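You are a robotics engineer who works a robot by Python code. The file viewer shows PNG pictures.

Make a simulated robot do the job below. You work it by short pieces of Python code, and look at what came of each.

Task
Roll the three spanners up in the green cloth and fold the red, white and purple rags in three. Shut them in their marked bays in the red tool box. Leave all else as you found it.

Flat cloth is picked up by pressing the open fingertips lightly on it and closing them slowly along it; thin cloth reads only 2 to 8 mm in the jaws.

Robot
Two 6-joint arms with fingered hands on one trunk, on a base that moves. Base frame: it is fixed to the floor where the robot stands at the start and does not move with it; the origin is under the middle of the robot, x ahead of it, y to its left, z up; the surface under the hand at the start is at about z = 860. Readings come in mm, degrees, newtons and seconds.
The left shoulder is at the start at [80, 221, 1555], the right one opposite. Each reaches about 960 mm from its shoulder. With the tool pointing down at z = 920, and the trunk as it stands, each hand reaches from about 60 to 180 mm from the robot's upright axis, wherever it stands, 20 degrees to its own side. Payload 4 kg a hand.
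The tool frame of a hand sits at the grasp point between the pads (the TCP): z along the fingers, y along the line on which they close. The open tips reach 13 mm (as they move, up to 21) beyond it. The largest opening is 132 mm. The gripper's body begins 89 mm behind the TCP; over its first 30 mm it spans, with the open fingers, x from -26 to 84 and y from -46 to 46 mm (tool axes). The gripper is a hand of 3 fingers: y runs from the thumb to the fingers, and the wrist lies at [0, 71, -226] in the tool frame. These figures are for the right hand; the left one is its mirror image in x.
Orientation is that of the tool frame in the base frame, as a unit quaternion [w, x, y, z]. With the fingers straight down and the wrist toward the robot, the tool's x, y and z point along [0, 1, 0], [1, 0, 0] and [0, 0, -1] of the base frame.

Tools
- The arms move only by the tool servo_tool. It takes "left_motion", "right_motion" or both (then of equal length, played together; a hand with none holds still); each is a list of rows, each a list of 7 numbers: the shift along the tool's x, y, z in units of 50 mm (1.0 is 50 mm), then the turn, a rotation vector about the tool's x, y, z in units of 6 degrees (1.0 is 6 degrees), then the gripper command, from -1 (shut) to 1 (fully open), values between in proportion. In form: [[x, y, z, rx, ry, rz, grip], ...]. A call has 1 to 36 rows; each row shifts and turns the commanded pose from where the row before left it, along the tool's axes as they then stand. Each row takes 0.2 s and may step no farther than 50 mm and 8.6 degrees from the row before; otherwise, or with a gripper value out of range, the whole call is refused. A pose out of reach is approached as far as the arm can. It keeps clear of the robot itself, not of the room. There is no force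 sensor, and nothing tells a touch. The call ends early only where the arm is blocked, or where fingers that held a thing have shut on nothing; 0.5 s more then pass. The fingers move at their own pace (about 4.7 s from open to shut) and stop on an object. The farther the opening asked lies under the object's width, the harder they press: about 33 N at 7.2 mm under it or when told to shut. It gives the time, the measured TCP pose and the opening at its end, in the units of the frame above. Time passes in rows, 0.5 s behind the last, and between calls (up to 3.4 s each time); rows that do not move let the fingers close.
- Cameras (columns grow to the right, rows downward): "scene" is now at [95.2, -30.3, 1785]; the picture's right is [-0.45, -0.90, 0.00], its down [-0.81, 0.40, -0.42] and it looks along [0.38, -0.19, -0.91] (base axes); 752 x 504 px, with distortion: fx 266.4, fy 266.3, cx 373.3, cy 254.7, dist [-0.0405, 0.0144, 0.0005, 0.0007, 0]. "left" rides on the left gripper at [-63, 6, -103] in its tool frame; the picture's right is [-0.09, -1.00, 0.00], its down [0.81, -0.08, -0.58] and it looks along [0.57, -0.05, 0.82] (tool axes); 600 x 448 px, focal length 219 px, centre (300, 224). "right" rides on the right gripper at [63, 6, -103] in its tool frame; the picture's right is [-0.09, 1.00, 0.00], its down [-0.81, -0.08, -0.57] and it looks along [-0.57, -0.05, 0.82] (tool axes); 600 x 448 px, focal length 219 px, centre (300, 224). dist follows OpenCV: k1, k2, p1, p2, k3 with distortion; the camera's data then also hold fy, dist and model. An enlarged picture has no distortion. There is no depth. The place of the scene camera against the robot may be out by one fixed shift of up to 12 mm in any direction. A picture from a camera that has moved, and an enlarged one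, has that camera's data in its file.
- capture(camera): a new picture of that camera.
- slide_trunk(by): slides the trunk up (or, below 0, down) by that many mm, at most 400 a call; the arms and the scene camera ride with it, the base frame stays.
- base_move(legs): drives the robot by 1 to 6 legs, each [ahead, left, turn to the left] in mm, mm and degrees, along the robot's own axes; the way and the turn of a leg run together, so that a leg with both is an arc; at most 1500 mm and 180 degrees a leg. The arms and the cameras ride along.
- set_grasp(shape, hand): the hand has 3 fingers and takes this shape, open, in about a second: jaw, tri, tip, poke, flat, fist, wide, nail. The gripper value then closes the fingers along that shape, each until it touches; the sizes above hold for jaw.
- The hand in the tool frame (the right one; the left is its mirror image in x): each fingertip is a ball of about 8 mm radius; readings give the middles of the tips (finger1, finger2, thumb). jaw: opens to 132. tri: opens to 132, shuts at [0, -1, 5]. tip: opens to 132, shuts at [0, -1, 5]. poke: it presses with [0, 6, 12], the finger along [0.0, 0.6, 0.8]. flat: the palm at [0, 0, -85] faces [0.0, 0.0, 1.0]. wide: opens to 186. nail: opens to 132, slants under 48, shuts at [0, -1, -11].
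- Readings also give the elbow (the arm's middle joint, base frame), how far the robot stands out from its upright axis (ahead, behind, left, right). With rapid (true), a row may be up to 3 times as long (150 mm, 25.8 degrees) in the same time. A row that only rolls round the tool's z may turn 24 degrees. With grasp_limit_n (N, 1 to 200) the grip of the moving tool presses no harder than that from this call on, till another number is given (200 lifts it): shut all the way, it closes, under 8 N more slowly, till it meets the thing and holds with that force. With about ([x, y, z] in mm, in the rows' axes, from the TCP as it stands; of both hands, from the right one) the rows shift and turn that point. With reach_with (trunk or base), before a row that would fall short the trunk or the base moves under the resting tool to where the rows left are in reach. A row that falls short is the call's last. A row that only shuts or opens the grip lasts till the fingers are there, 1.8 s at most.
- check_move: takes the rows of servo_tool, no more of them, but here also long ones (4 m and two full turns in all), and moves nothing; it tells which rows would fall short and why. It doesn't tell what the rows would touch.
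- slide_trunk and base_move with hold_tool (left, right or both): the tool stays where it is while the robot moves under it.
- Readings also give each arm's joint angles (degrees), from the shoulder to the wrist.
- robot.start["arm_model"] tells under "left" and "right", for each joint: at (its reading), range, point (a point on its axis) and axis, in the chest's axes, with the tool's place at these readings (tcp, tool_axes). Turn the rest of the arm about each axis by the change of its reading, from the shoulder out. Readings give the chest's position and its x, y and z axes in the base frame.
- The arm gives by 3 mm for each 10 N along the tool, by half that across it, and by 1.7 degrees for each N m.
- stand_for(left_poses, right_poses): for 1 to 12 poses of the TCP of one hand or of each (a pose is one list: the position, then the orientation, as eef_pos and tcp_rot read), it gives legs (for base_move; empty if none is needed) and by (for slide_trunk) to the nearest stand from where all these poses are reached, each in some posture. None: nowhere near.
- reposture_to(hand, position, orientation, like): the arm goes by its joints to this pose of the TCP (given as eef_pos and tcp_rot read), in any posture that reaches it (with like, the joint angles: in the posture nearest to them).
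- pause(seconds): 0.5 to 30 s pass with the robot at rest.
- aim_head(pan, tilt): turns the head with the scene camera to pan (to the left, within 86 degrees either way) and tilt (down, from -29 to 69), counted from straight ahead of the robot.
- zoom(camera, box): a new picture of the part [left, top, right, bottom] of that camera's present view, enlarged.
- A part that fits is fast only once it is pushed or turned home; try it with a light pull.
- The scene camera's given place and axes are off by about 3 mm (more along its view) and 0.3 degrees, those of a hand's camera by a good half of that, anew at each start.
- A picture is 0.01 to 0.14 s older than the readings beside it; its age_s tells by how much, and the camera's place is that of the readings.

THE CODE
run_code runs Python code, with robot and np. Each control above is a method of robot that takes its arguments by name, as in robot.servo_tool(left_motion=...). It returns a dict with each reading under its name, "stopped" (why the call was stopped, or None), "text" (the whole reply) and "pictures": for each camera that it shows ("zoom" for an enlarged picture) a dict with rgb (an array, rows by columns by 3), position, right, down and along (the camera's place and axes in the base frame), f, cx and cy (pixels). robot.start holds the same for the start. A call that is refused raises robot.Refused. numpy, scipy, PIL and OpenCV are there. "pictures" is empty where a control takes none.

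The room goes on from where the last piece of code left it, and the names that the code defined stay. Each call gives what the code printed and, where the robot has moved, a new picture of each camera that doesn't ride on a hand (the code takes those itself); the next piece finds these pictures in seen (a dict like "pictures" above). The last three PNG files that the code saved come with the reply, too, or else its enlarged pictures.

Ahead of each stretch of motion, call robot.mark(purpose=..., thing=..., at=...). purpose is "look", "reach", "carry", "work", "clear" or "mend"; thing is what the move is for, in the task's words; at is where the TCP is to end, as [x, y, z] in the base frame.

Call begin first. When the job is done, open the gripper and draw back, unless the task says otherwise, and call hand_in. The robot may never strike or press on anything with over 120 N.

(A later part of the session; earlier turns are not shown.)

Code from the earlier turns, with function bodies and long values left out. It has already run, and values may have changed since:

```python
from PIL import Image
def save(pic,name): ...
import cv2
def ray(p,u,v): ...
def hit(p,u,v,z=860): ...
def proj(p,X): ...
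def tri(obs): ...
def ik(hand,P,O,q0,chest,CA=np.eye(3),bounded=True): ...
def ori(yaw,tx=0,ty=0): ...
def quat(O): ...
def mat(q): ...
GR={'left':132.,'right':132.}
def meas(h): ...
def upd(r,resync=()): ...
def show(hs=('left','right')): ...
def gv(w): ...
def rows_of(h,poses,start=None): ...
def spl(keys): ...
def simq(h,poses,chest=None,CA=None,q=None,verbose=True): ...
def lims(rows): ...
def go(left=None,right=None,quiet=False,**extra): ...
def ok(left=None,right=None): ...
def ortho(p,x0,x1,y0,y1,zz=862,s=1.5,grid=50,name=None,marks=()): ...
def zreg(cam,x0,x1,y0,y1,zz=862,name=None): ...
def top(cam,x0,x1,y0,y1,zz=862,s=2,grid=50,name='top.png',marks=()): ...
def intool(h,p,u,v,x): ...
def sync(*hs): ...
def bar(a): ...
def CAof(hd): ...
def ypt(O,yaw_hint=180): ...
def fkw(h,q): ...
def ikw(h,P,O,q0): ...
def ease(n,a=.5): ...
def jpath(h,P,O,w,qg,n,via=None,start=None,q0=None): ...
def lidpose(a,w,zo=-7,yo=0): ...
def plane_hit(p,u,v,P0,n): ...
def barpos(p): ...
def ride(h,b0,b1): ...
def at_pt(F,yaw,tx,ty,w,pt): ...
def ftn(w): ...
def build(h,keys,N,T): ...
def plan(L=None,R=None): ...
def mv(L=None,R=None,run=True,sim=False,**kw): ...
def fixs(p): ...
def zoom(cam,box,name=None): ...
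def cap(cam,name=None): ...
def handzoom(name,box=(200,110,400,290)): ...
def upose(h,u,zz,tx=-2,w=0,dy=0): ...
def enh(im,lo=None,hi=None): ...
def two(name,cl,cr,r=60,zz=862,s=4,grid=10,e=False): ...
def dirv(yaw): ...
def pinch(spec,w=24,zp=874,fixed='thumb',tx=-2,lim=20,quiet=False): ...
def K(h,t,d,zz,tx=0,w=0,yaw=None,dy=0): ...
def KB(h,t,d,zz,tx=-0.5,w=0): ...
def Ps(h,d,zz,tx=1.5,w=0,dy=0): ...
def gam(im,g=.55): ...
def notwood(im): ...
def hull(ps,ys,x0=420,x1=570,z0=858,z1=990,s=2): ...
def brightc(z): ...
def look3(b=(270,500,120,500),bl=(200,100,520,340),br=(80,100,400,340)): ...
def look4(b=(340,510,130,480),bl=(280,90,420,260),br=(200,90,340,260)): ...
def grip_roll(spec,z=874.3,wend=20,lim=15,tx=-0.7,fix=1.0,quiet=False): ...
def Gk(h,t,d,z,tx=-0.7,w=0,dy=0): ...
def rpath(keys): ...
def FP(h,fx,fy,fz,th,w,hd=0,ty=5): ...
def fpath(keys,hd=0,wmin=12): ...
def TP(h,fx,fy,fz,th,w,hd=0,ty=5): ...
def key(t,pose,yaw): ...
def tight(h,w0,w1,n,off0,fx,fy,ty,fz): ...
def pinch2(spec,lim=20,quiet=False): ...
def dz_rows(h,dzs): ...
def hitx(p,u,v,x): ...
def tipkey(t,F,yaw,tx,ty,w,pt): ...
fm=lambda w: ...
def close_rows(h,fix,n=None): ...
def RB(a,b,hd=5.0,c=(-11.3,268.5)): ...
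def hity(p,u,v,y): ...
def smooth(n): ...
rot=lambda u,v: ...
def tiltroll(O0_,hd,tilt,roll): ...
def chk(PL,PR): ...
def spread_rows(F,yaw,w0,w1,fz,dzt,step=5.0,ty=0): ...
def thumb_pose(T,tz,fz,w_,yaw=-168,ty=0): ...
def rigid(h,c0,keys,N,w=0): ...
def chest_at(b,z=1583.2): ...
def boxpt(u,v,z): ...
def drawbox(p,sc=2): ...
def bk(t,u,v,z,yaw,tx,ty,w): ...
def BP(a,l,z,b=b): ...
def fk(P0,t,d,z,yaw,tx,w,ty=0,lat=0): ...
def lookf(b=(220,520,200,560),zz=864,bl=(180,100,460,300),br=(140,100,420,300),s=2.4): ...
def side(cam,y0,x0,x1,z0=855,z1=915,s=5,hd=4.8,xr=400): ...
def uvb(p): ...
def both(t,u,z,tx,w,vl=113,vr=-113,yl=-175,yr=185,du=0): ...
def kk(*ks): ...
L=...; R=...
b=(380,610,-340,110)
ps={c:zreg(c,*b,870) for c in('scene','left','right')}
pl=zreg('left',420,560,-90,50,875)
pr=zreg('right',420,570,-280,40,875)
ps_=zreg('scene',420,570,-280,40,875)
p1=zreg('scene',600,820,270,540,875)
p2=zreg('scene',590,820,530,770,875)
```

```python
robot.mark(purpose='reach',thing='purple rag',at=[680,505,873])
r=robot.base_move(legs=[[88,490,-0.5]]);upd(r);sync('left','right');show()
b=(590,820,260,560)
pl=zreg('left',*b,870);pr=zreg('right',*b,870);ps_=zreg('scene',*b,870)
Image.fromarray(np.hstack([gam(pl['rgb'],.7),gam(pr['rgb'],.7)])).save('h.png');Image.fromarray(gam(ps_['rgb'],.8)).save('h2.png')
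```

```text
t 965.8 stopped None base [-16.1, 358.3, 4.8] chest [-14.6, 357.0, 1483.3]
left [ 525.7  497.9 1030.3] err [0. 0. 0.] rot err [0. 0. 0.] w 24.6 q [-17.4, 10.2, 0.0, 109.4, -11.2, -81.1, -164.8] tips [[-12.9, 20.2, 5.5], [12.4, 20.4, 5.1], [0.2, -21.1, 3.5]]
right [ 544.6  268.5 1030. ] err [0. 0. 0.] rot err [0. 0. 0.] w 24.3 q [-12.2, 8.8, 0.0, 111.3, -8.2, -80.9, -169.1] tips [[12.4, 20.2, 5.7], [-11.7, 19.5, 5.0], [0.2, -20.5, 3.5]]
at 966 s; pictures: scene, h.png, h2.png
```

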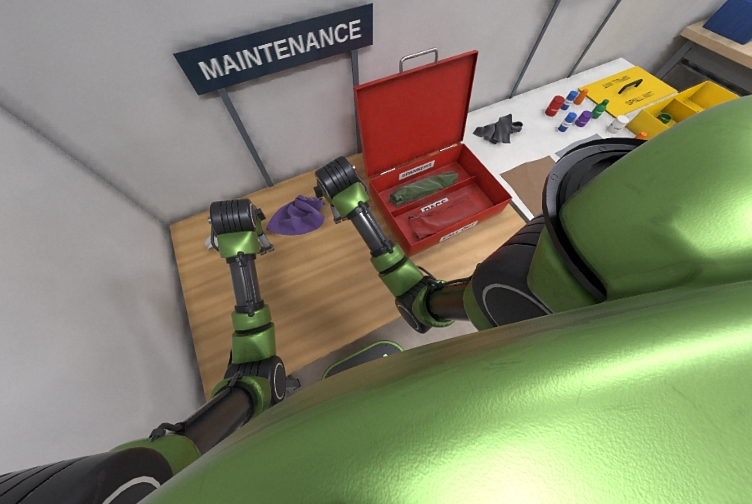

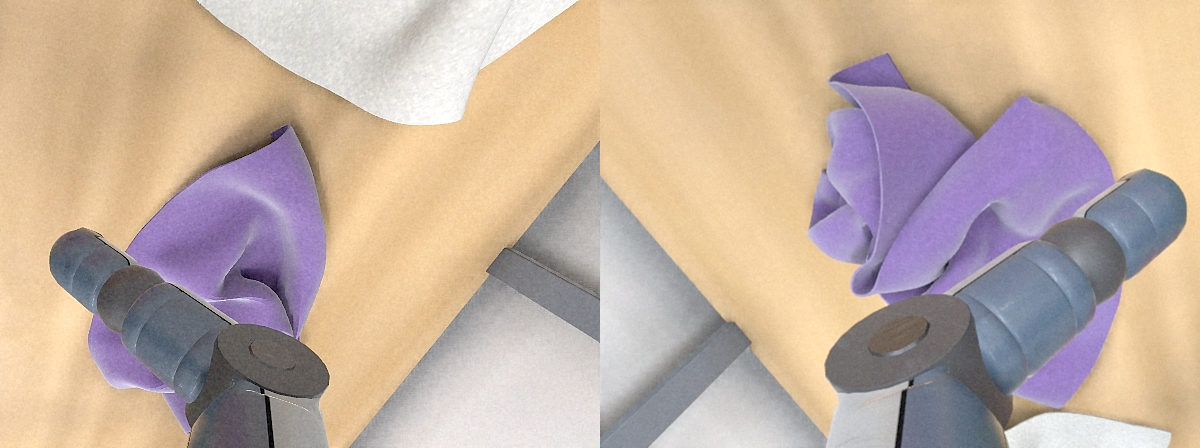

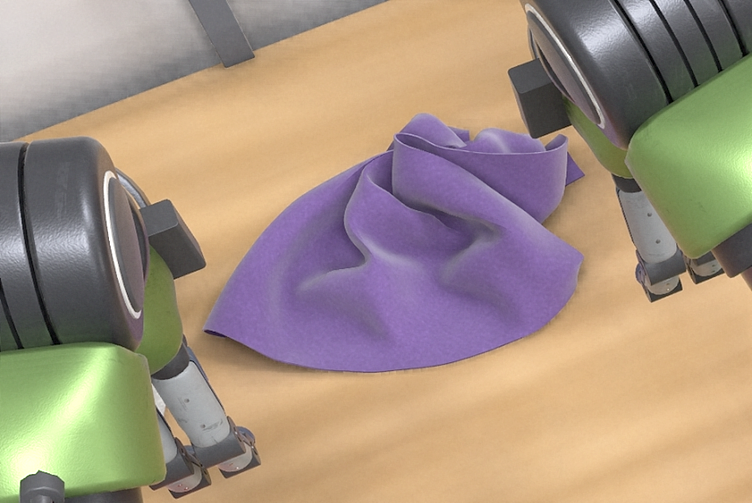

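```python
b1=(655,715,485,545);b2=(620,690,280,350)
ims=[]
for b in(b1,b2):
    row=[]
    for c in('left','right','scene'):
        im=zreg(c,*b,868)['rgb'];row.append(cv2.resize(gam(im,.6),(500,373)))
    ims.append(np.hstack(row))
Image.fromarray(np.vstack(ims)).save('h.png')
b=(590,820,260,560)
Image.fromarray(gam(ortho(ps_,*b,866,3.2,10),.8)).save('o2.png')
```

```text
at 966 s; pictures: h.png, o2.png
```

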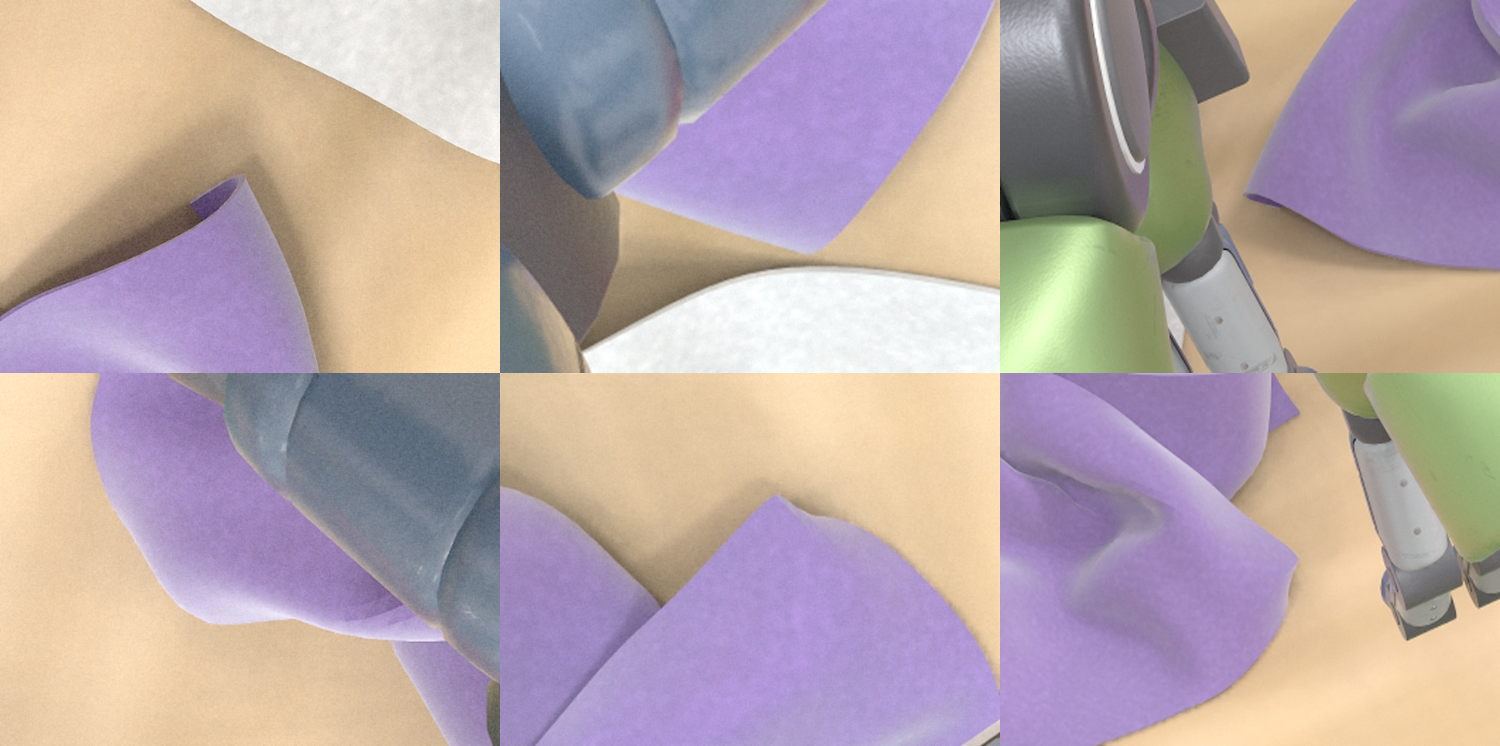

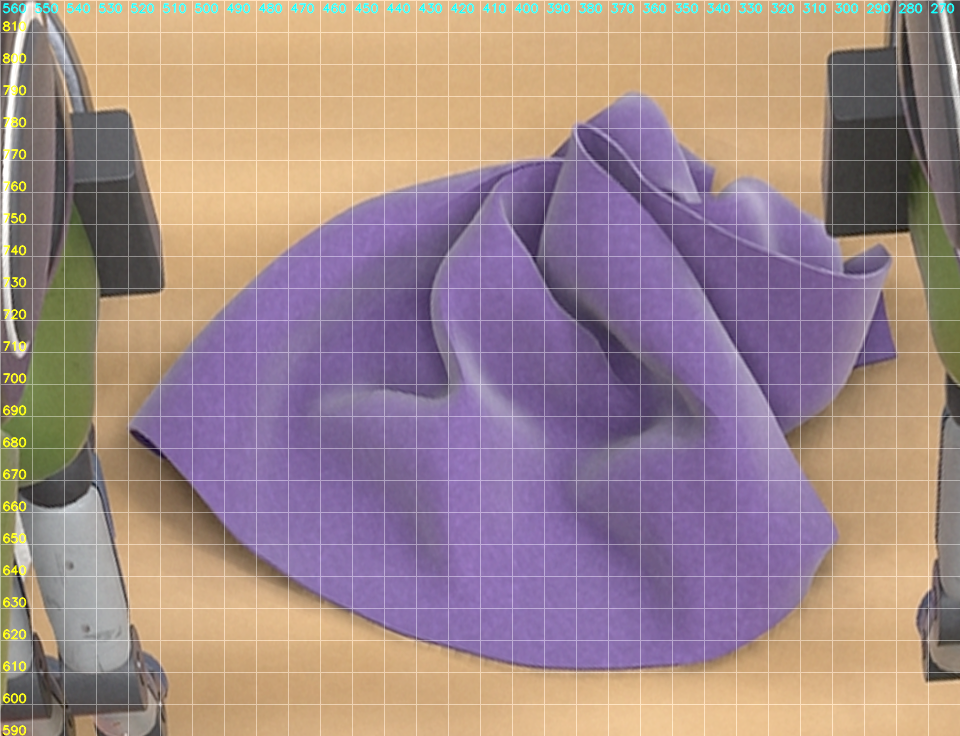

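```python
L=[(7,630,485,965,-179,-1,0,38),(13,676,474,915,-182,-3,0,42)]
R=[(7,600,320,965,187,-1,0,30),(13,628,347,912,188,-3,0,32)]
if mv(L,R,run=False,sim=True): mv(L,R)
a=zoom('left',(180,60,460,300))['rgb'];c=zoom('right',(140,60,420,300))['rgb']
Image.fromarray(np.hstack([gam(a,.7),gam(c,.7)])).save('h.png')
two('o.png',(680,480),(640,340),r=60,zz=865,s=5,grid=10)
```

```text
left max err 0.0 max dq 5 qmin [ -17.    12.7    0.    52.3  -10.6  -78.2 -168.8] qmax [ -15.4   34.9    0.   103.9   -6.6  -50.7 -165.1]
right max err 0.0 max dq 4 qmin [ -16.8   10.4    0.    70.3   -9.6  -78.6 -168.8] qmax [ -12.6   23.6    0.   107.2   -8.1  -58.1 -164. ]
ok 13
t 969.0 stopped None base [-16.0, 358.5, 4.8] chest [-13.1, 359.9, 1483.3]
left [676.2 476.1 914.9] err [ 0.2  2.1 -0.1] rot err [-0.2  0.1 -0. ] w 41.9 q [-15.4, 33.7, 0.0, 55.0, -6.4, -52.0, -169.0] tips [[-12.3, 29.2, 4.9], [12.4, 28.7, 5.2], [0.0, -29.6, 3.6]]
right [627.9 348.7 912.4] err [-0.1  1.7  0.4] rot err [-0.2 -0.  -0.2] w 30.7 q [-17.1, 22.7, 0.0, 72.3, -10.1, -59.0, -163.6] tips [[11.3, 24.3, 6.5], [-11.6, 23.2, 5.6], [0.0, -24.3, 3.7]]
at 969 s; pictures: scene, h.png, o.png
```

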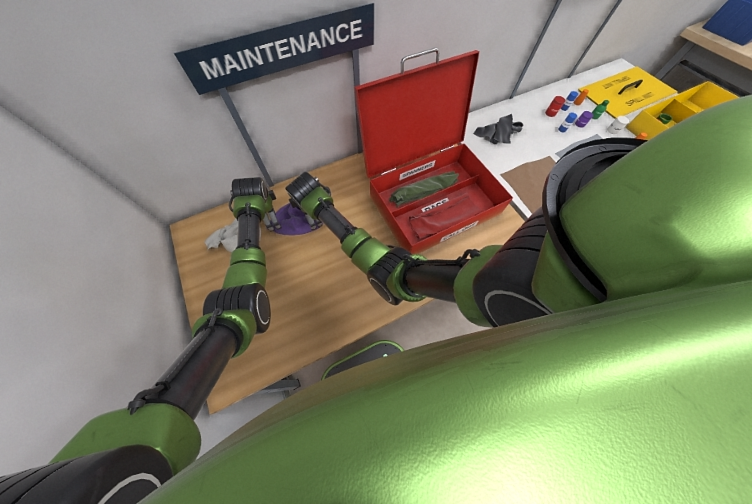

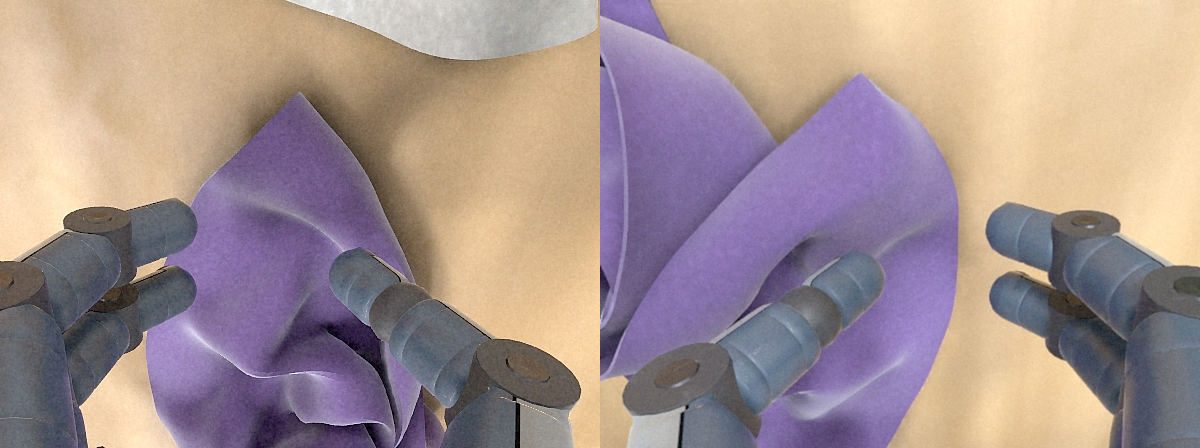

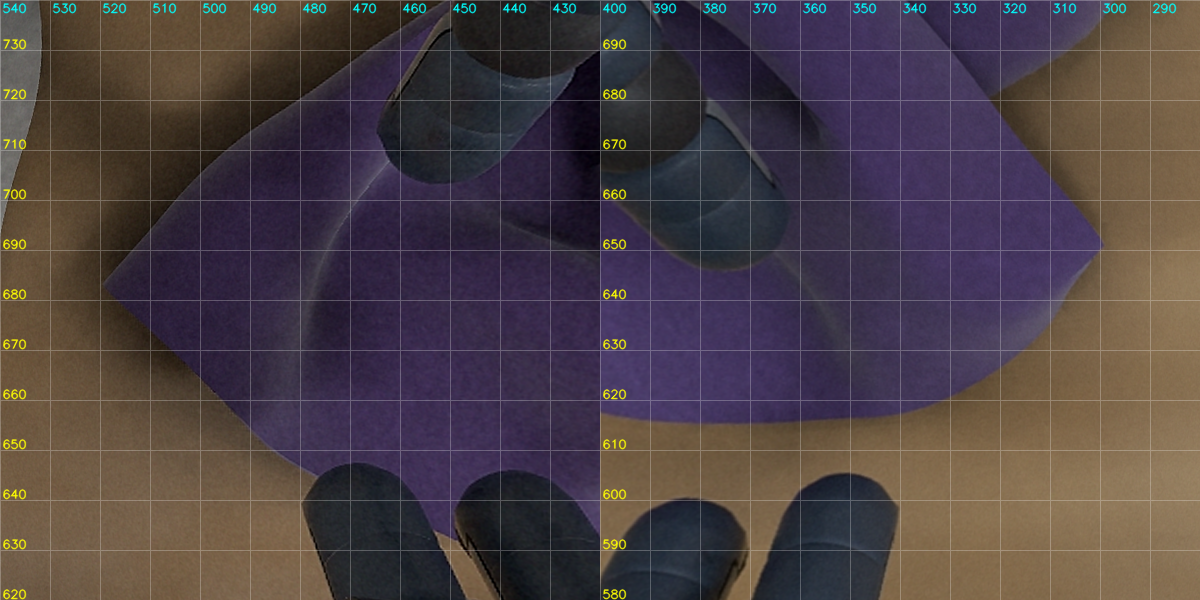

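```python
mv([(2,676,474,897,-182,-3,0,42)],[(2,628,337,895,193,-3,0,30)],quiet=True)
r=pinch2({'left':dict(x=676,y=474,yaw=-182,tx=-3,ty=0,w=42,z=872.6,fix=0.4),'right':dict(x=629,y=336,yaw=193,tx=-4,ty=0,w=30,z=872.2,fix=0.8)},lim=20)
a=zoom('left',(215,105,395,255))['rgb'];c=zoom('right',(205,105,385,255))['rgb']
Image.fromarray(np.hstack([gam(a,.6),gam(c,.6)])).save('h.png')
```

```text
t 973.6 stopped None base [-16.0, 358.5, 4.8] chest [-14.3, 359.6, 1483.3]
left [684.4 474.8 873.4] err [0.7 1.1 0.8] rot err [-0.1  0.  -0. ] w 6.0 q [-15.3, 38.6, 0.0, 39.2, -7.6, -41.1, -167.2] tips [[-11.9, 8.1, 2.6], [12.1, 4.6, 2.4], [0.3, -3.3, 0.0]]
right [639.1 339.7 873.8] err [-0.7  1.2  1.6] rot err [-0.3 -0.  -0.1] w 6.9 q [-15.2, 25.4, 0.0, 61.6, -5.8, -51.2, -170.8] tips [[11.9, 7.3, 4.0], [-11.5, 6.1, 4.0], [0.4, -4.9, 0.1]]
at 974 s; pictures: scene, h.png
```

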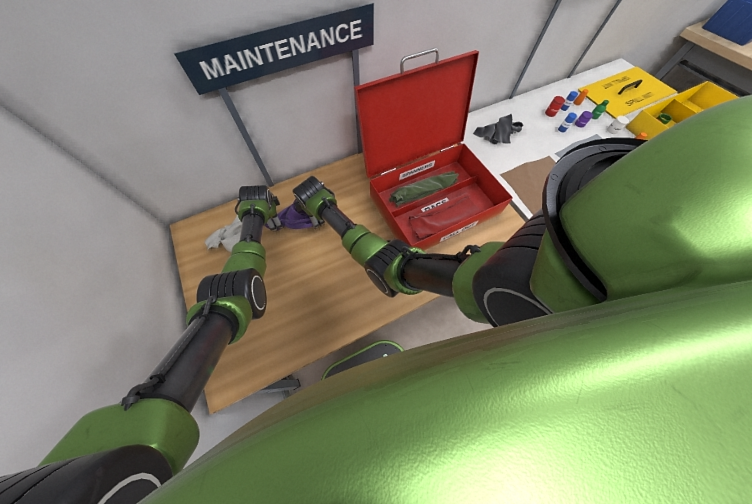

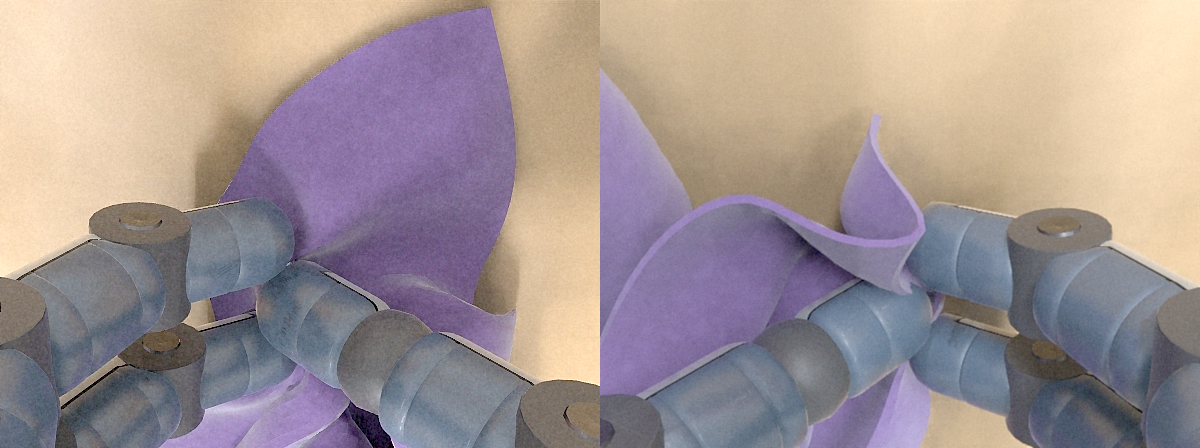

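```python
robot.mark(purpose='work',thing='purple rag, spread it',at=[520,470,1190])
L=[(2,682,474,882,-182,-2,0,0),(9,630,476,950,-178,0,0,0)]
R=[(2,639,338,882,193,-3,0,0),(9,615,324,950,188,0,0,0)]
if mv(L,R,run=False,sim=True): mv(L,R)
a=zoom('left',(160,40,460,300))['rgb'];c=zoom('right',(140,40,440,300))['rgb']
Image.fromarray(np.hstack([gam(a,.6),gam(c,.6)])).save('h.png')
Image.fromarray(gam(zreg('scene',560,820,250,560,900)['rgb'],.8)).save('h2.png')
```

```text
left max err 0.0 max dq 5 qmin [ -17.1   23.8    0.    38.7  -10.5  -60.9 -167.2] qmax [ -15.5   38.8    0.    75.8   -8.   -40.7 -163.8]
right max err 0.0 max dq 4 qmin [ -15.    18.3    0.    61.1   -8.4  -63.2 -171.6] qmax [ -14.8   25.7    0.    84.1   -5.   -50.7 -167.1]
ok 9
STOPPED t: 976.0
left_eef_pos: [630.7, 477.8, 948.9]
left_tcp_rot: [0.002, 0.719, -0.695, 0.002]
left_grip_width: 0.0
left_shape: jaw
left_fingertips: [[-12.2, 3.5, 4.7], [12.1, 3.5, 5.7], [-0.6, -5.5, 2.9]]
left_joint angles: [-16.9, 23.0, 0.0, 77.2, -10.1, -61.2, -164.0]
left_elbow: [221.0, 548.0, 1153.0]
right_eef_pos: [614.7, 325.7, 950.1]
right_tcp_rot: [0.0, 0.755, -0.655, -0.002]
right_grip_width: 6.5
right_shape: jaw
right_fingertips: [[11.9, 7.3, 4.0], [-11.5, 6.1, 4.0], [0.4, -4.9, 0.1]]
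right_joint angles: [-15.3, 17.7, 0.0, 85.3, -8.4, -63.8, -166.9]
right_elbow: [221.0, 198.0, 1138.0]
left joints allow a turn about the tool's z of: [0.0, -130.0]
right joints allow a turn about the tool's z of: [110.0, 0.0]
trunk travel left (down, up): [-736.0, 104.0]
robot x, y, heading: [-16.1, 358.5, 4.8]
stands out: [710.0, 290.0, 310.0, 310.0]
chest position: [-13.8, 359.8, 1483.3]
chest axes: [[0.9966, 0.0827, -0.0028], [-0.0827, 0.9966, 0.0], [0.0028, 0.0002, 1.0]]
head pan, tilt: [-26.5, 64.9]
stopped in row 9 (left hand): the held thing left the tool; the commanded pose is now the measured one
t 976.0 stopped stopped in row 9 (left hand): the held thing left the tool; the commanded pose is now the measured one base [-16.1, 358.5, 4.8] chest [-13.8, 359.8, 1483.3]
left [630.7 477.8 948.9] err [ 0.7  1.8 -1.1] rot err [-0.3 -0.  -0.1] w 0.0 q [-16.9, 23.0, 0.0, 77.2, -10.1, -61.2, -164.0] tips [[-12.2, 3.5, 4.7], [12.1, 3.5, 5.7], [-0.6, -5.5, 2.9]]
right [614.7 325.7 950.1] err [-0.3  1.7  0.1] rot err [0.2 0.2 0.1] w 6.5 q [-15.3, 17.7, 0.0, 85.3, -8.4, -63.8, -166.9] tips [[11.9, 7.3, 4.0], [-11.5, 6.1, 4.0], [0.4, -4.9, 0.1]]
at 976 s; pictures: scene, h.png, h2.png
```

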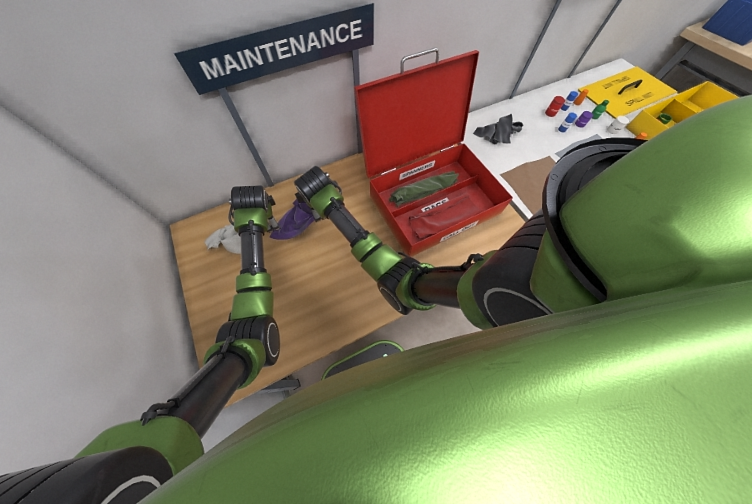

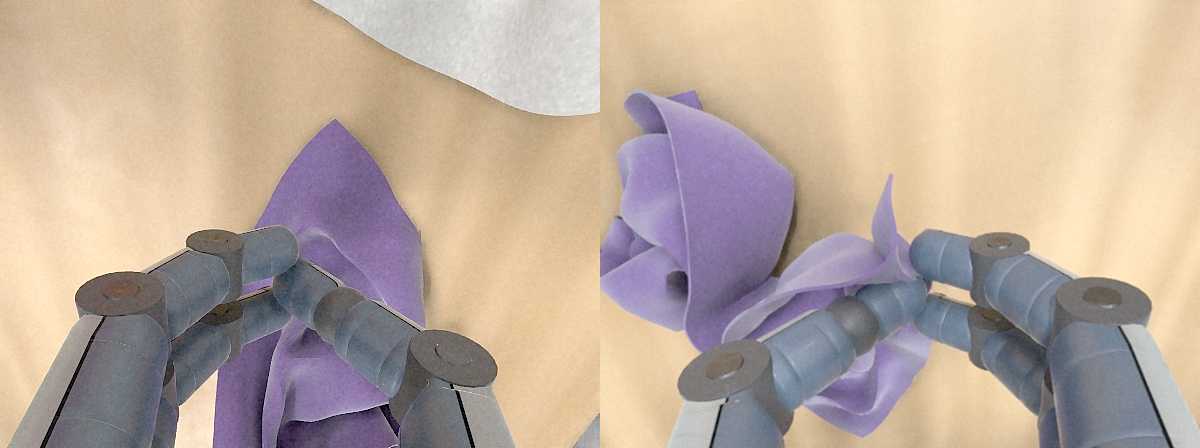

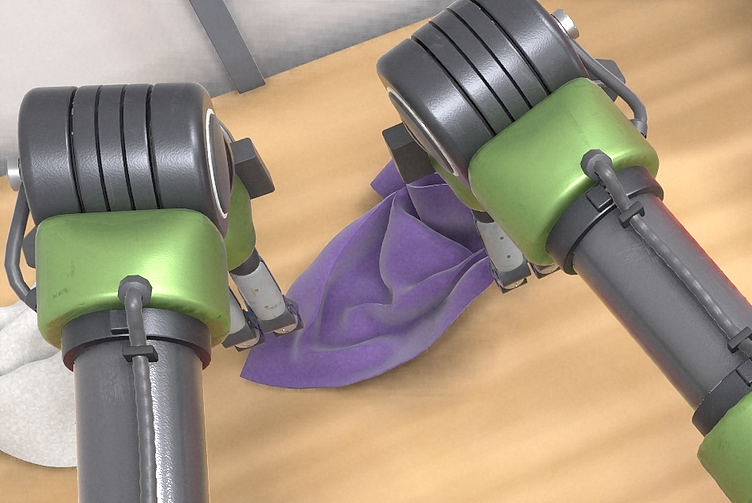

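```python
sync('left','right');GR['left']=0;GR['right']=0
b=(580,800,270,560)
Image.fromarray(np.hstack([gam(ortho(zreg(c,*b,862),*b,862,2.4,25),.7) for c in('scene','left')])).save('o2.png')
a=zoom('right',(235,115,355,245))['rgb'];Image.fromarray(gam(a,.6)).save('h.png')
```

```text
at 981 s; pictures: o2.png, h.png
```

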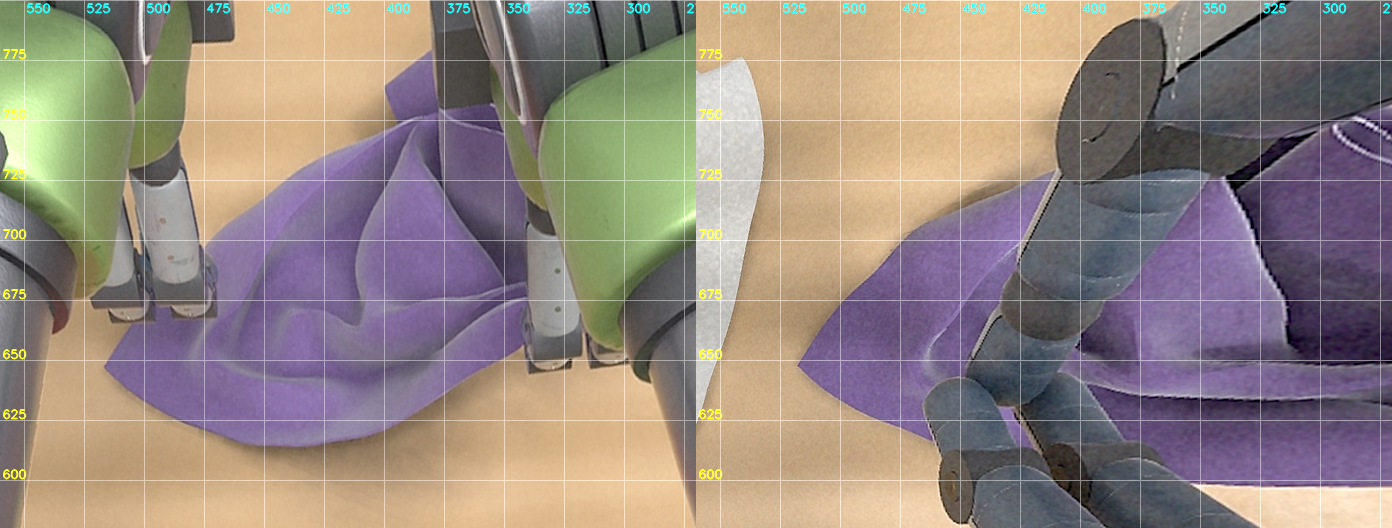

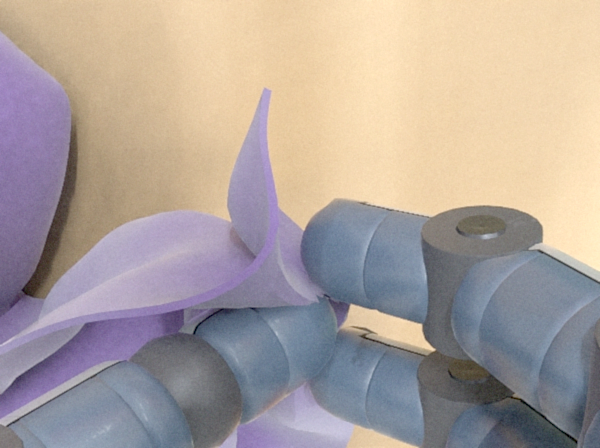

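```python
robot.mark(purpose='reach',thing='left corner of the purple rag',at=[645,465,873])
L=[(10,640,470,912,-180,-3,0,30)]
R=[(10,648,252,922,186,0,0,0)]
if mv(L,R,run=False,sim=True): mv(L,R)
b=(590,720,400,540)
Image.fromarray(gam(ortho(zreg('left',*b,862),*b,862,5,10),.7)).save('o.png')
Image.fromarray(gam(zreg('scene',560,820,220,540,900)['rgb'],.8)).save('h2.png')
```

```text
left max err 0.0 max dq 3 qmin [ -17.    24.     0.    63.8   -9.9  -60.2 -165.1] qmax [ -16.8   27.8    0.    74.7   -8.9  -55.5 -164.2]
right max err 2.2 max dq 2 qmin [ -14.2   18.4    0.    76.8   -7.8  -62.8 -173. ] qmax [  -6.6   20.     0.    83.5   -4.5  -57.  -167.7]
ok 10
t 983.4 stopped None base [-16.0, 358.5, 4.8] chest [-13.5, 359.5, 1483.3]
left [640.3 469.3 911.9] err [ 0.3 -0.7 -0.1] rot err [ 0.3 -0.2  0.1] w 29.5 q [-17.2, 26.8, 0.0, 65.6, -9.5, -56.1, -164.8] tips [[-12.6, 23.4, 4.7], [11.6, 23.1, 4.9], [0.2, -24.0, 4.5]]
right [648.4 253.9 921.8] err [ 0.4  1.9 -0.2] rot err [-0.1 -0.2 -0.8] w 6.4 q [-6.9, 19.3, 0.0, 78.2, -5.1, -57.3, -172.4] tips [[11.9, 7.3, 4.0], [-11.5, 6.1, 4.0], [0.4, -4.9, 0.1]]
at 984 s; pictures: scene, o.png, h2.png
```

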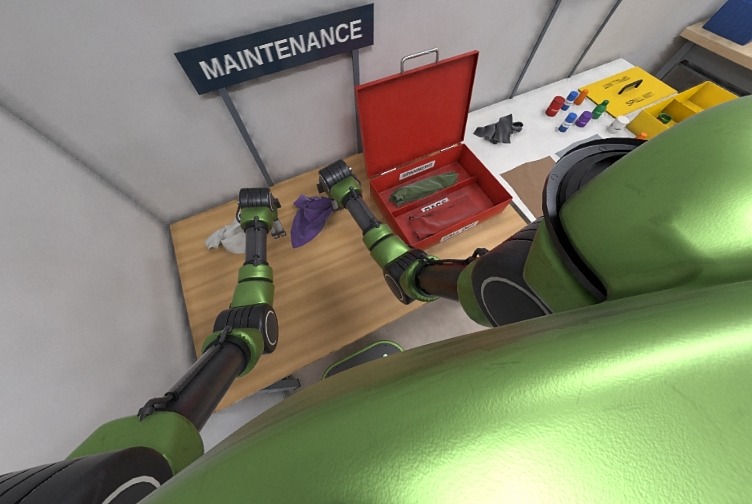

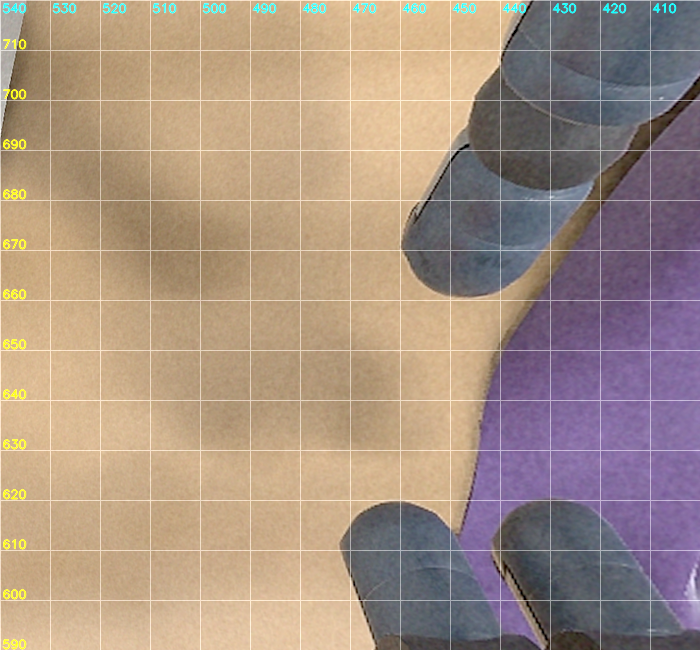

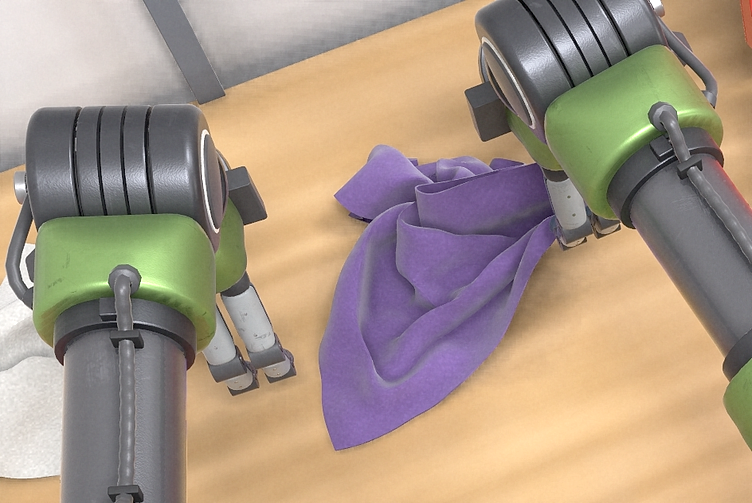

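```python
b=(550,700,250,490)
Image.fromarray(gam(ortho(zreg('scene',*b,862),*b,862,4.5,10),.8)).save('o.png')
```

```text
at 987 s; pictures: o.png
```

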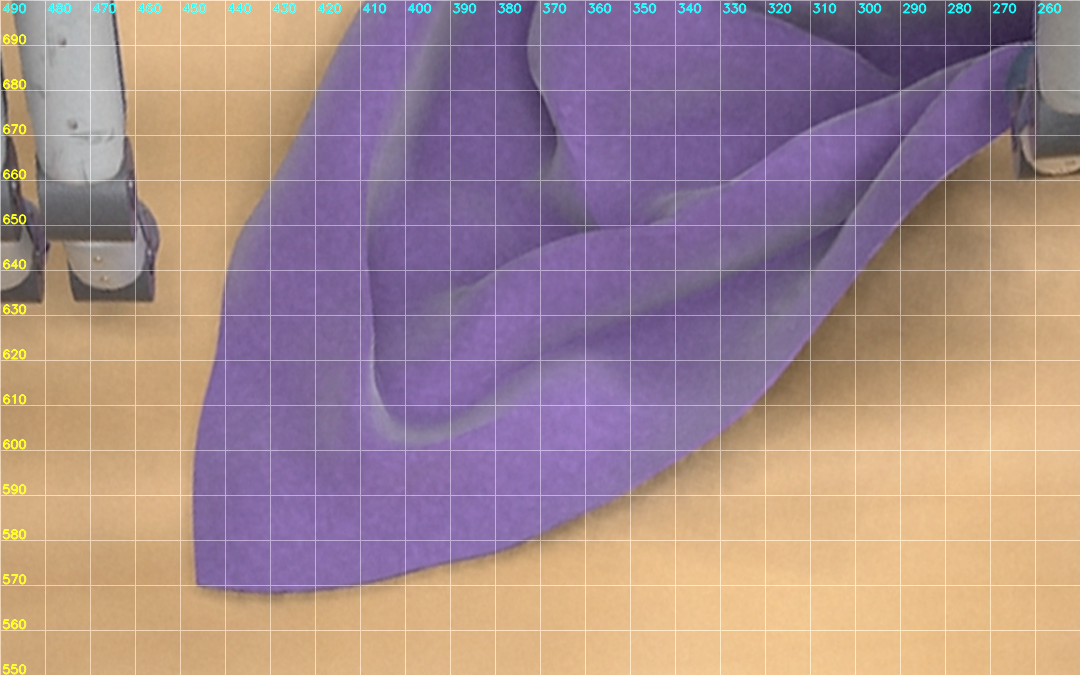

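```python
GR['right']=0
mv([(5,584,425,897,-176,-4,0,31)],None,quiet=True)
r=pinch2({'left':dict(x=583,y=424,yaw=-176,tx=-4,ty=0,w=31,z=872.0,fix=0.8)},lim=20)
a=zoom('left',(235,115,375,245))['rgb']
Image.fromarray(gam(a,.6)).save('h.png')
```

```text
t 991.3 stopped None base [-16.1, 358.5, 4.8] chest [-15.5, 359.1, 1483.4]
left [595.3 424.  876.5] err [ 0.9 -0.8  4.5] rot err [-0.1 -0.4 -0. ] w 0.0 q [-23.3, 22.8, 0.0, 66.0, -15.9, -55.6, -152.3] tips [[-12.1, 5.6, 6.8], [12.2, 6.0, 6.1], [-0.6, -9.5, 4.3]]
at 991 s; pictures: scene, h.png
```

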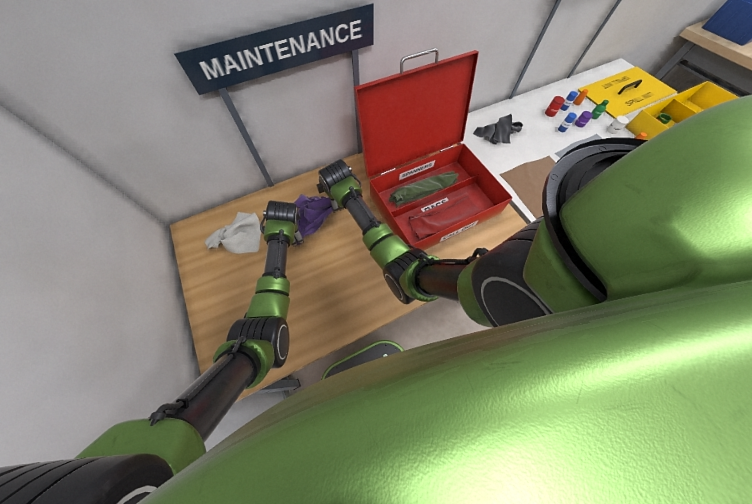

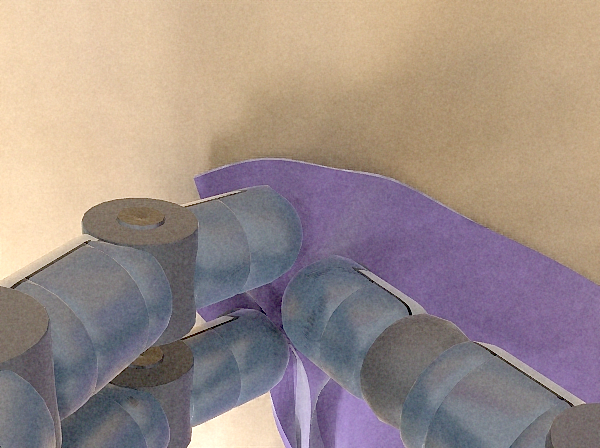

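```python
robot.mark(purpose='mend',thing='left corner of the purple rag',at=[590,424,873])
mv([(2,595,424,886,-176,-3,0,6),(9,589,424,897,-176,2,0,40)],None)
b=(540,660,370,490)
Image.fromarray(gam(ortho(zreg('left',*b,863),*b,863,5,10),.7)).save('o.png')
a=zoom('left',(215,90,415,270))['rgb']
Image.fromarray(gam(a,.6)).save('h.png')
```

```text
t 993.5 stopped None base [-16.0, 358.5, 4.8] chest [-13.9, 359.4, 1483.3]
left [588.9 423.6 897. ] err [-0.1 -0.4  0. ] rot err [-0.1  0.2  0.1] w 40.6 q [-24.6, 17.8, 0.0, 75.9, -19.1, -55.8, -150.6] tips [[-12.7, 27.6, 5.5], [11.2, 27.8, 5.0], [0.6, -28.8, 3.8]]
at 994 s; pictures: scene, o.png, h.png
```

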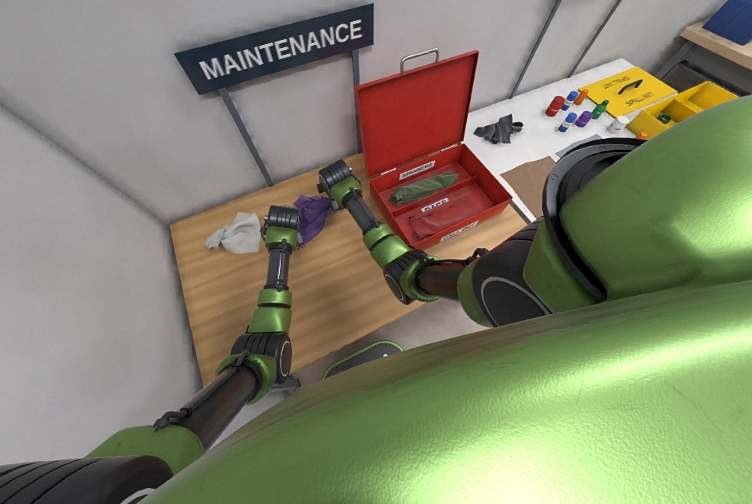

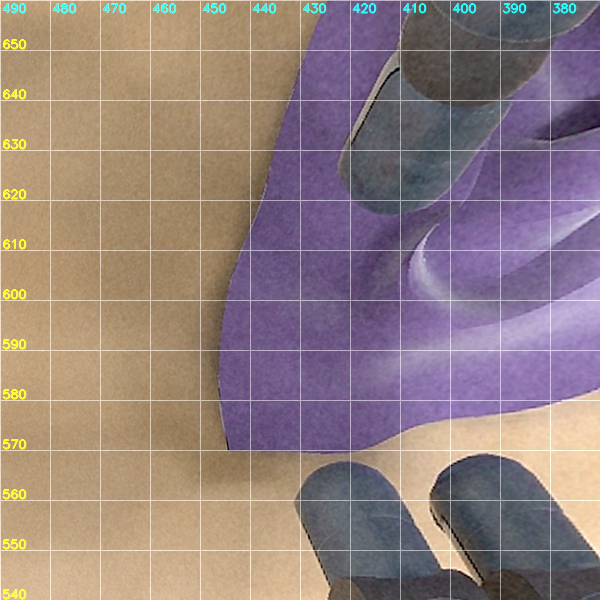

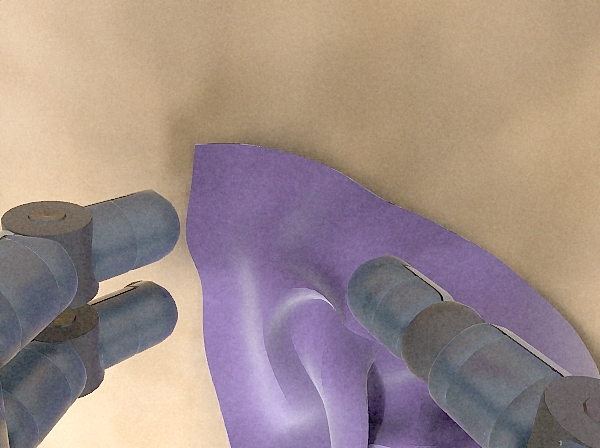

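```python
r=pinch2({'left':dict(x=588,y=423,yaw=-176,tx=2,ty=0,w=40,z=872.8,fix=0.7)},lim=20)
a=zoom('left',(235,115,375,245))['rgb']
Image.fromarray(gam(a,.6)).save('h.png')
```

```text
t 997.1 stopped None base [-16.1, 358.5, 4.8] chest [-14.6, 359.3, 1483.3]
left [600.4 423.2 873.9] err [-0.4 -0.7  1.1] rot err [-0.1  0.1  0.1] w 8.7 q [-24.1, 20.0, 0.0, 68.7, -20.0, -50.8, -149.1] tips [[-11.5, 7.1, 3.3], [11.6, 7.4, 3.6], [-0.1, -3.8, -1.3]]
at 997 s; pictures: scene, h.png
```

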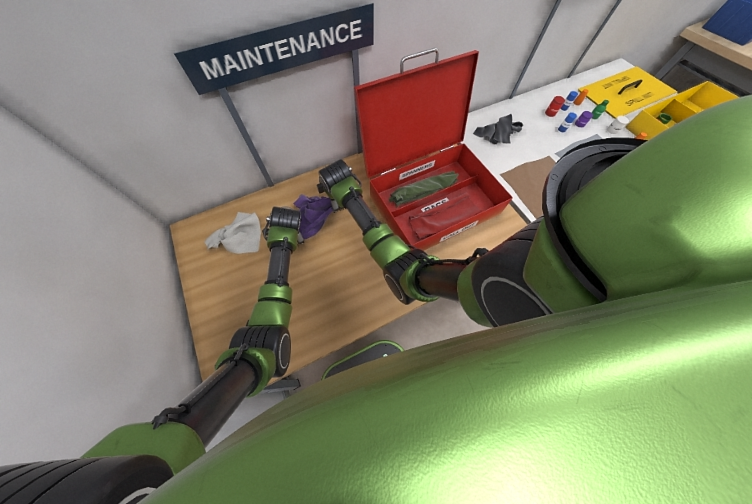

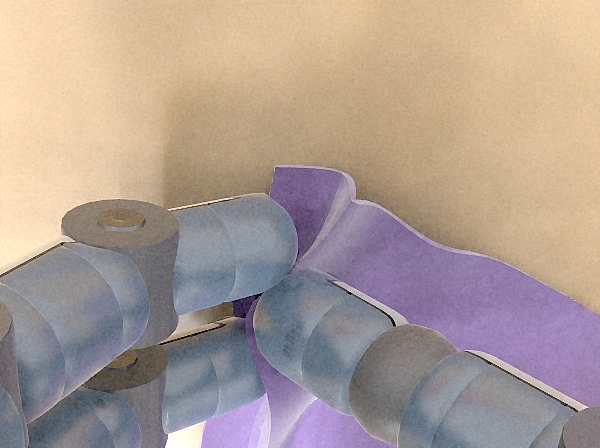

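```python
robot.mark(purpose='work',thing='purple rag, spread it',at=[520,500,1200])
L=[(2,600,424,882,-176,2,0,0),(7,598,445,940,-175,2,0,0),(13,585,480,1020,-175,4,0,0)]
R=[(2,647,253,925,185,0,0,0),(7,626,262,958,185,1,0,0),(13,602,280,1020,185,4,0,0)]
if mv(L,R,run=False,sim=True): mv(L,R)
a=zoom('left',(160,40,500,330))['rgb'];c=zoom('right',(100,40,440,330))['rgb']
Image.fromarray(np.hstack([gam(a,.6),gam(c,.6)])).save('h.png')
Image.fromarray(gam(zreg('scene',540,820,230,540,950)['rgb'],.8)).save('h2.png')
```

```text
left max err 0.0 max dq 3 qmin [ -24.    16.6    0.    67.8  -20.   -72.2 -161.8] qmax [ -18.7   20.7    0.    97.4  -13.7  -50.7 -149.3]
right max err 0.0 max dq 2 qmin [ -11.3   14.3    0.    76.8   -8.1  -71.7 -173. ] qmax [  -6.5   20.1    0.   100.6   -4.5  -57.2 -169.4]
ok 13
t 1001.0 stopped None base [-16.0, 358.5, 4.8] chest [-14.0, 359.6, 1483.3]
left [ 583.9  480.  1019.9] err [-1.1  0.  -0.1] rot err [-0.   0.3 -0.1] w 5.0 q [-18.8, 16.0, 0.0, 98.7, -13.6, -72.9, -162.0] tips [[-12.7, 7.2, 3.8], [12.8, 7.8, 4.2], [-0.4, -3.4, -0.5]]
right [ 601.7  280.1 1019.6] err [-0.3  0.1 -0.4] rot err [-0.   0.3 -0.2] w 6.3 q [-11.6, 13.9, 0.0, 101.7, -8.4, -72.4, -169.1] tips [[11.9, 7.3, 4.0], [-12.0, 5.2, 3.0], [0.4, -4.9, 0.1]]
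at 1001 s; pictures: scene, h.png, h2.png
```

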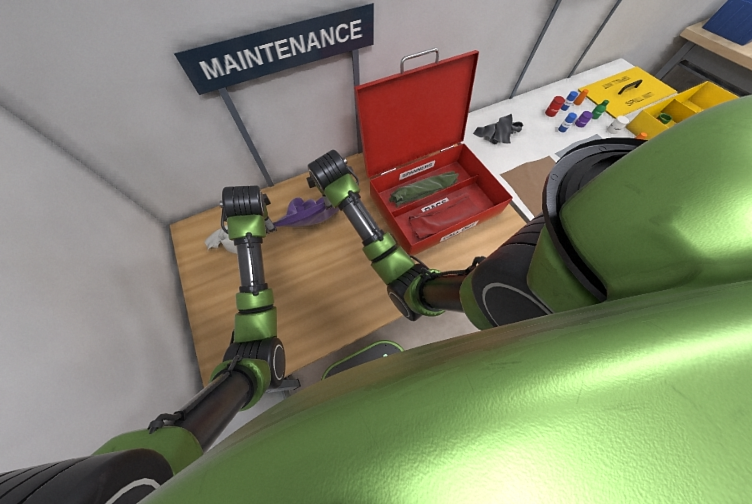

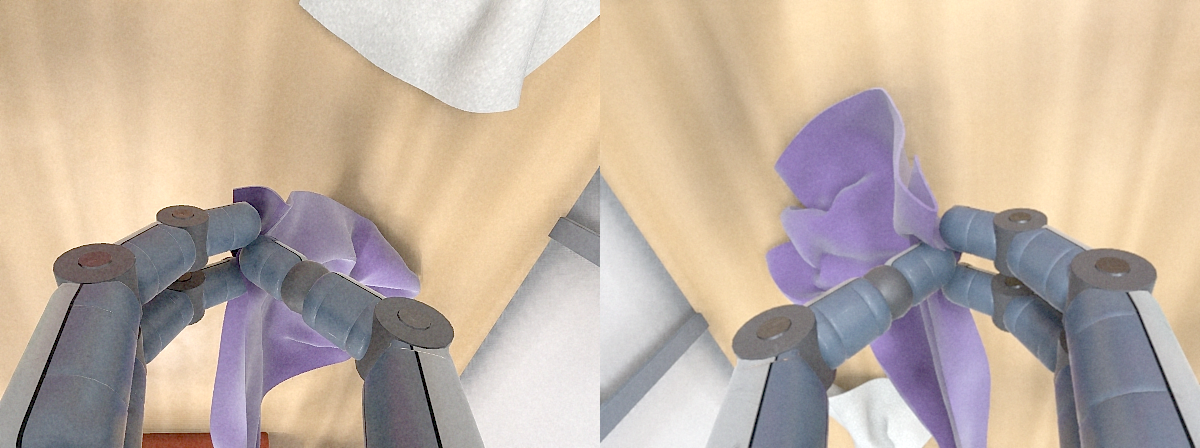

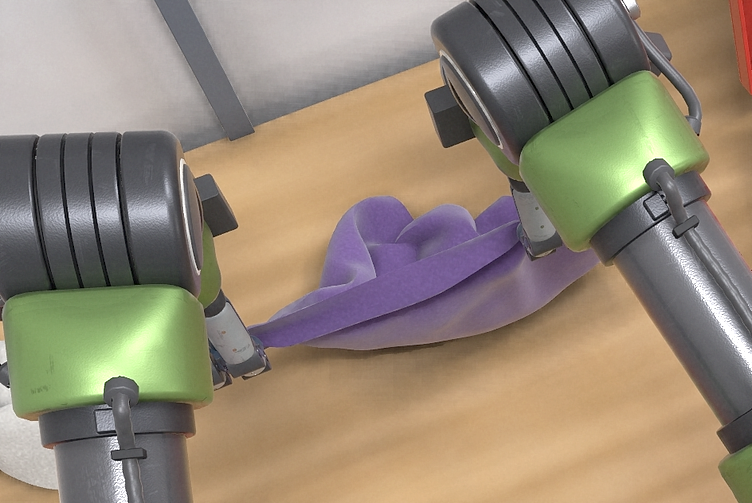

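```python
L=[(2,585,476,1030,-175,5,0,0),(14,545,480,1195,-175,14,0,0)]
R=[(2,602,282,1030,185,5,0,0),(14,562,286,1195,185,14,0,0)]
if mv(L,R,run=False,sim=True): mv(L,R)
a=zoom('left',(160,40,500,330))['rgb'];c=zoom('right',(100,40,440,330))['rgb']
Image.fromarray(np.hstack([gam(a,.6),gam(c,.6)])).save('h.png')
def front(cam,x0,y0,y1,z0,z1,s=2,hd=4.8,yr=380):
    p=cap(cam);t=-np.tan(np.radians(hd))
    g=np.array([[x0+(y-yr)*t,y,z] for y in np.linspace(y0,y1,5) for z in(z0,z1)]);uv=proj(p,g);H,W=p['rgb'].shape[:2]
    lo=np.clip(uv.min(0)-3,0,[W-8,H-8]);hi=np.clip(uv.max(0)+3,lo+8,[W,H]);p=zoom(cam,[lo[0],lo[1],hi[0],hi[1]])
    W=int((y1-y0)*s);H=int((z1-z0)*s);Y,Z=np.meshgrid(y1-(np.arange(W)+.5)/s,z1-(np.arange(H)+.5)/s)
    uv=proj(p,np.stack([x0+(Y.ravel()-yr)*t,Y.ravel(),Z.ravel()],1)).astype(np.float32)
    im=gam(cv2.remap(np.ascontiguousarray(p['rgb']).astype(np.uint8),uv[:,0].reshape(H,W),uv[:,1].reshape(H,W),cv2.INTER_CUBIC),.7)
    for y in range(int(np.ceil(y0/50))*50,int(y1),50): cv2.putText(im,str(y),(int((y1-y)*s),12),0,.4,(0,255,255),1,cv2.LINE_AA);cv2.line(im,(int((y1-y)*s),0),(int((y1-y)*s),18),(255,255,255),1)
    for z in range(int(np.ceil(z0/50))*50,int(z1),50): cv2.putText(im,str(z),(2,int((z1-z)*s)-2),0,.4,(255,255,0),1,cv2.LINE_AA);cv2.line(im,(0,int((z1-z)*s)),(40,int((z1-z)*s)),(255,255,255),1)
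    return im
Image.fromarray(front('scene',553,180,580,840,1220)).save('h2.png')
```

```text
left max err 0.0 max dq 3 qmin [ -21.9   16.5    0.    98.1  -17.8  -91.6 -167. ] qmax [ -19.1   20.     0.   123.5  -14.1  -72.4 -161.5]
right max err 0.0 max dq 3 qmin [ -14.9   14.2    0.   101.4  -11.8  -91.5 -171.6] qmax [ -11.5   18.4    0.   126.3   -8.3  -72.  -169.3]
ok 14
t 1004.4 stopped None base [-16.1, 358.5, 4.8] chest [-14.4, 359.6, 1483.3]
left [ 543.6  480.3 1195. ] err [-1.4  0.3  0. ] rot err [0.2 0.4 0. ] w 5.0 q [-22.1, 19.7, 0.0, 124.5, -18.0, -92.4, -167.4] tips [[-12.7, 7.2, 3.8], [12.8, 7.8, 4.2], [-0.4, -3.4, -0.5]]
right [ 561.3  285.7 1194.7] err [-0.7 -0.3 -0.3] rot err [ 0.   0.3 -0.2] w 6.3 q [-15.2, 18.1, 0.0, 127.1, -12.1, -92.3, -171.4] tips [[11.9, 7.3, 4.0], [-12.0, 5.2, 3.0], [0.4, -4.9, 0.1]]
at 1005 s; pictures: scene, h.png, h2.png
```

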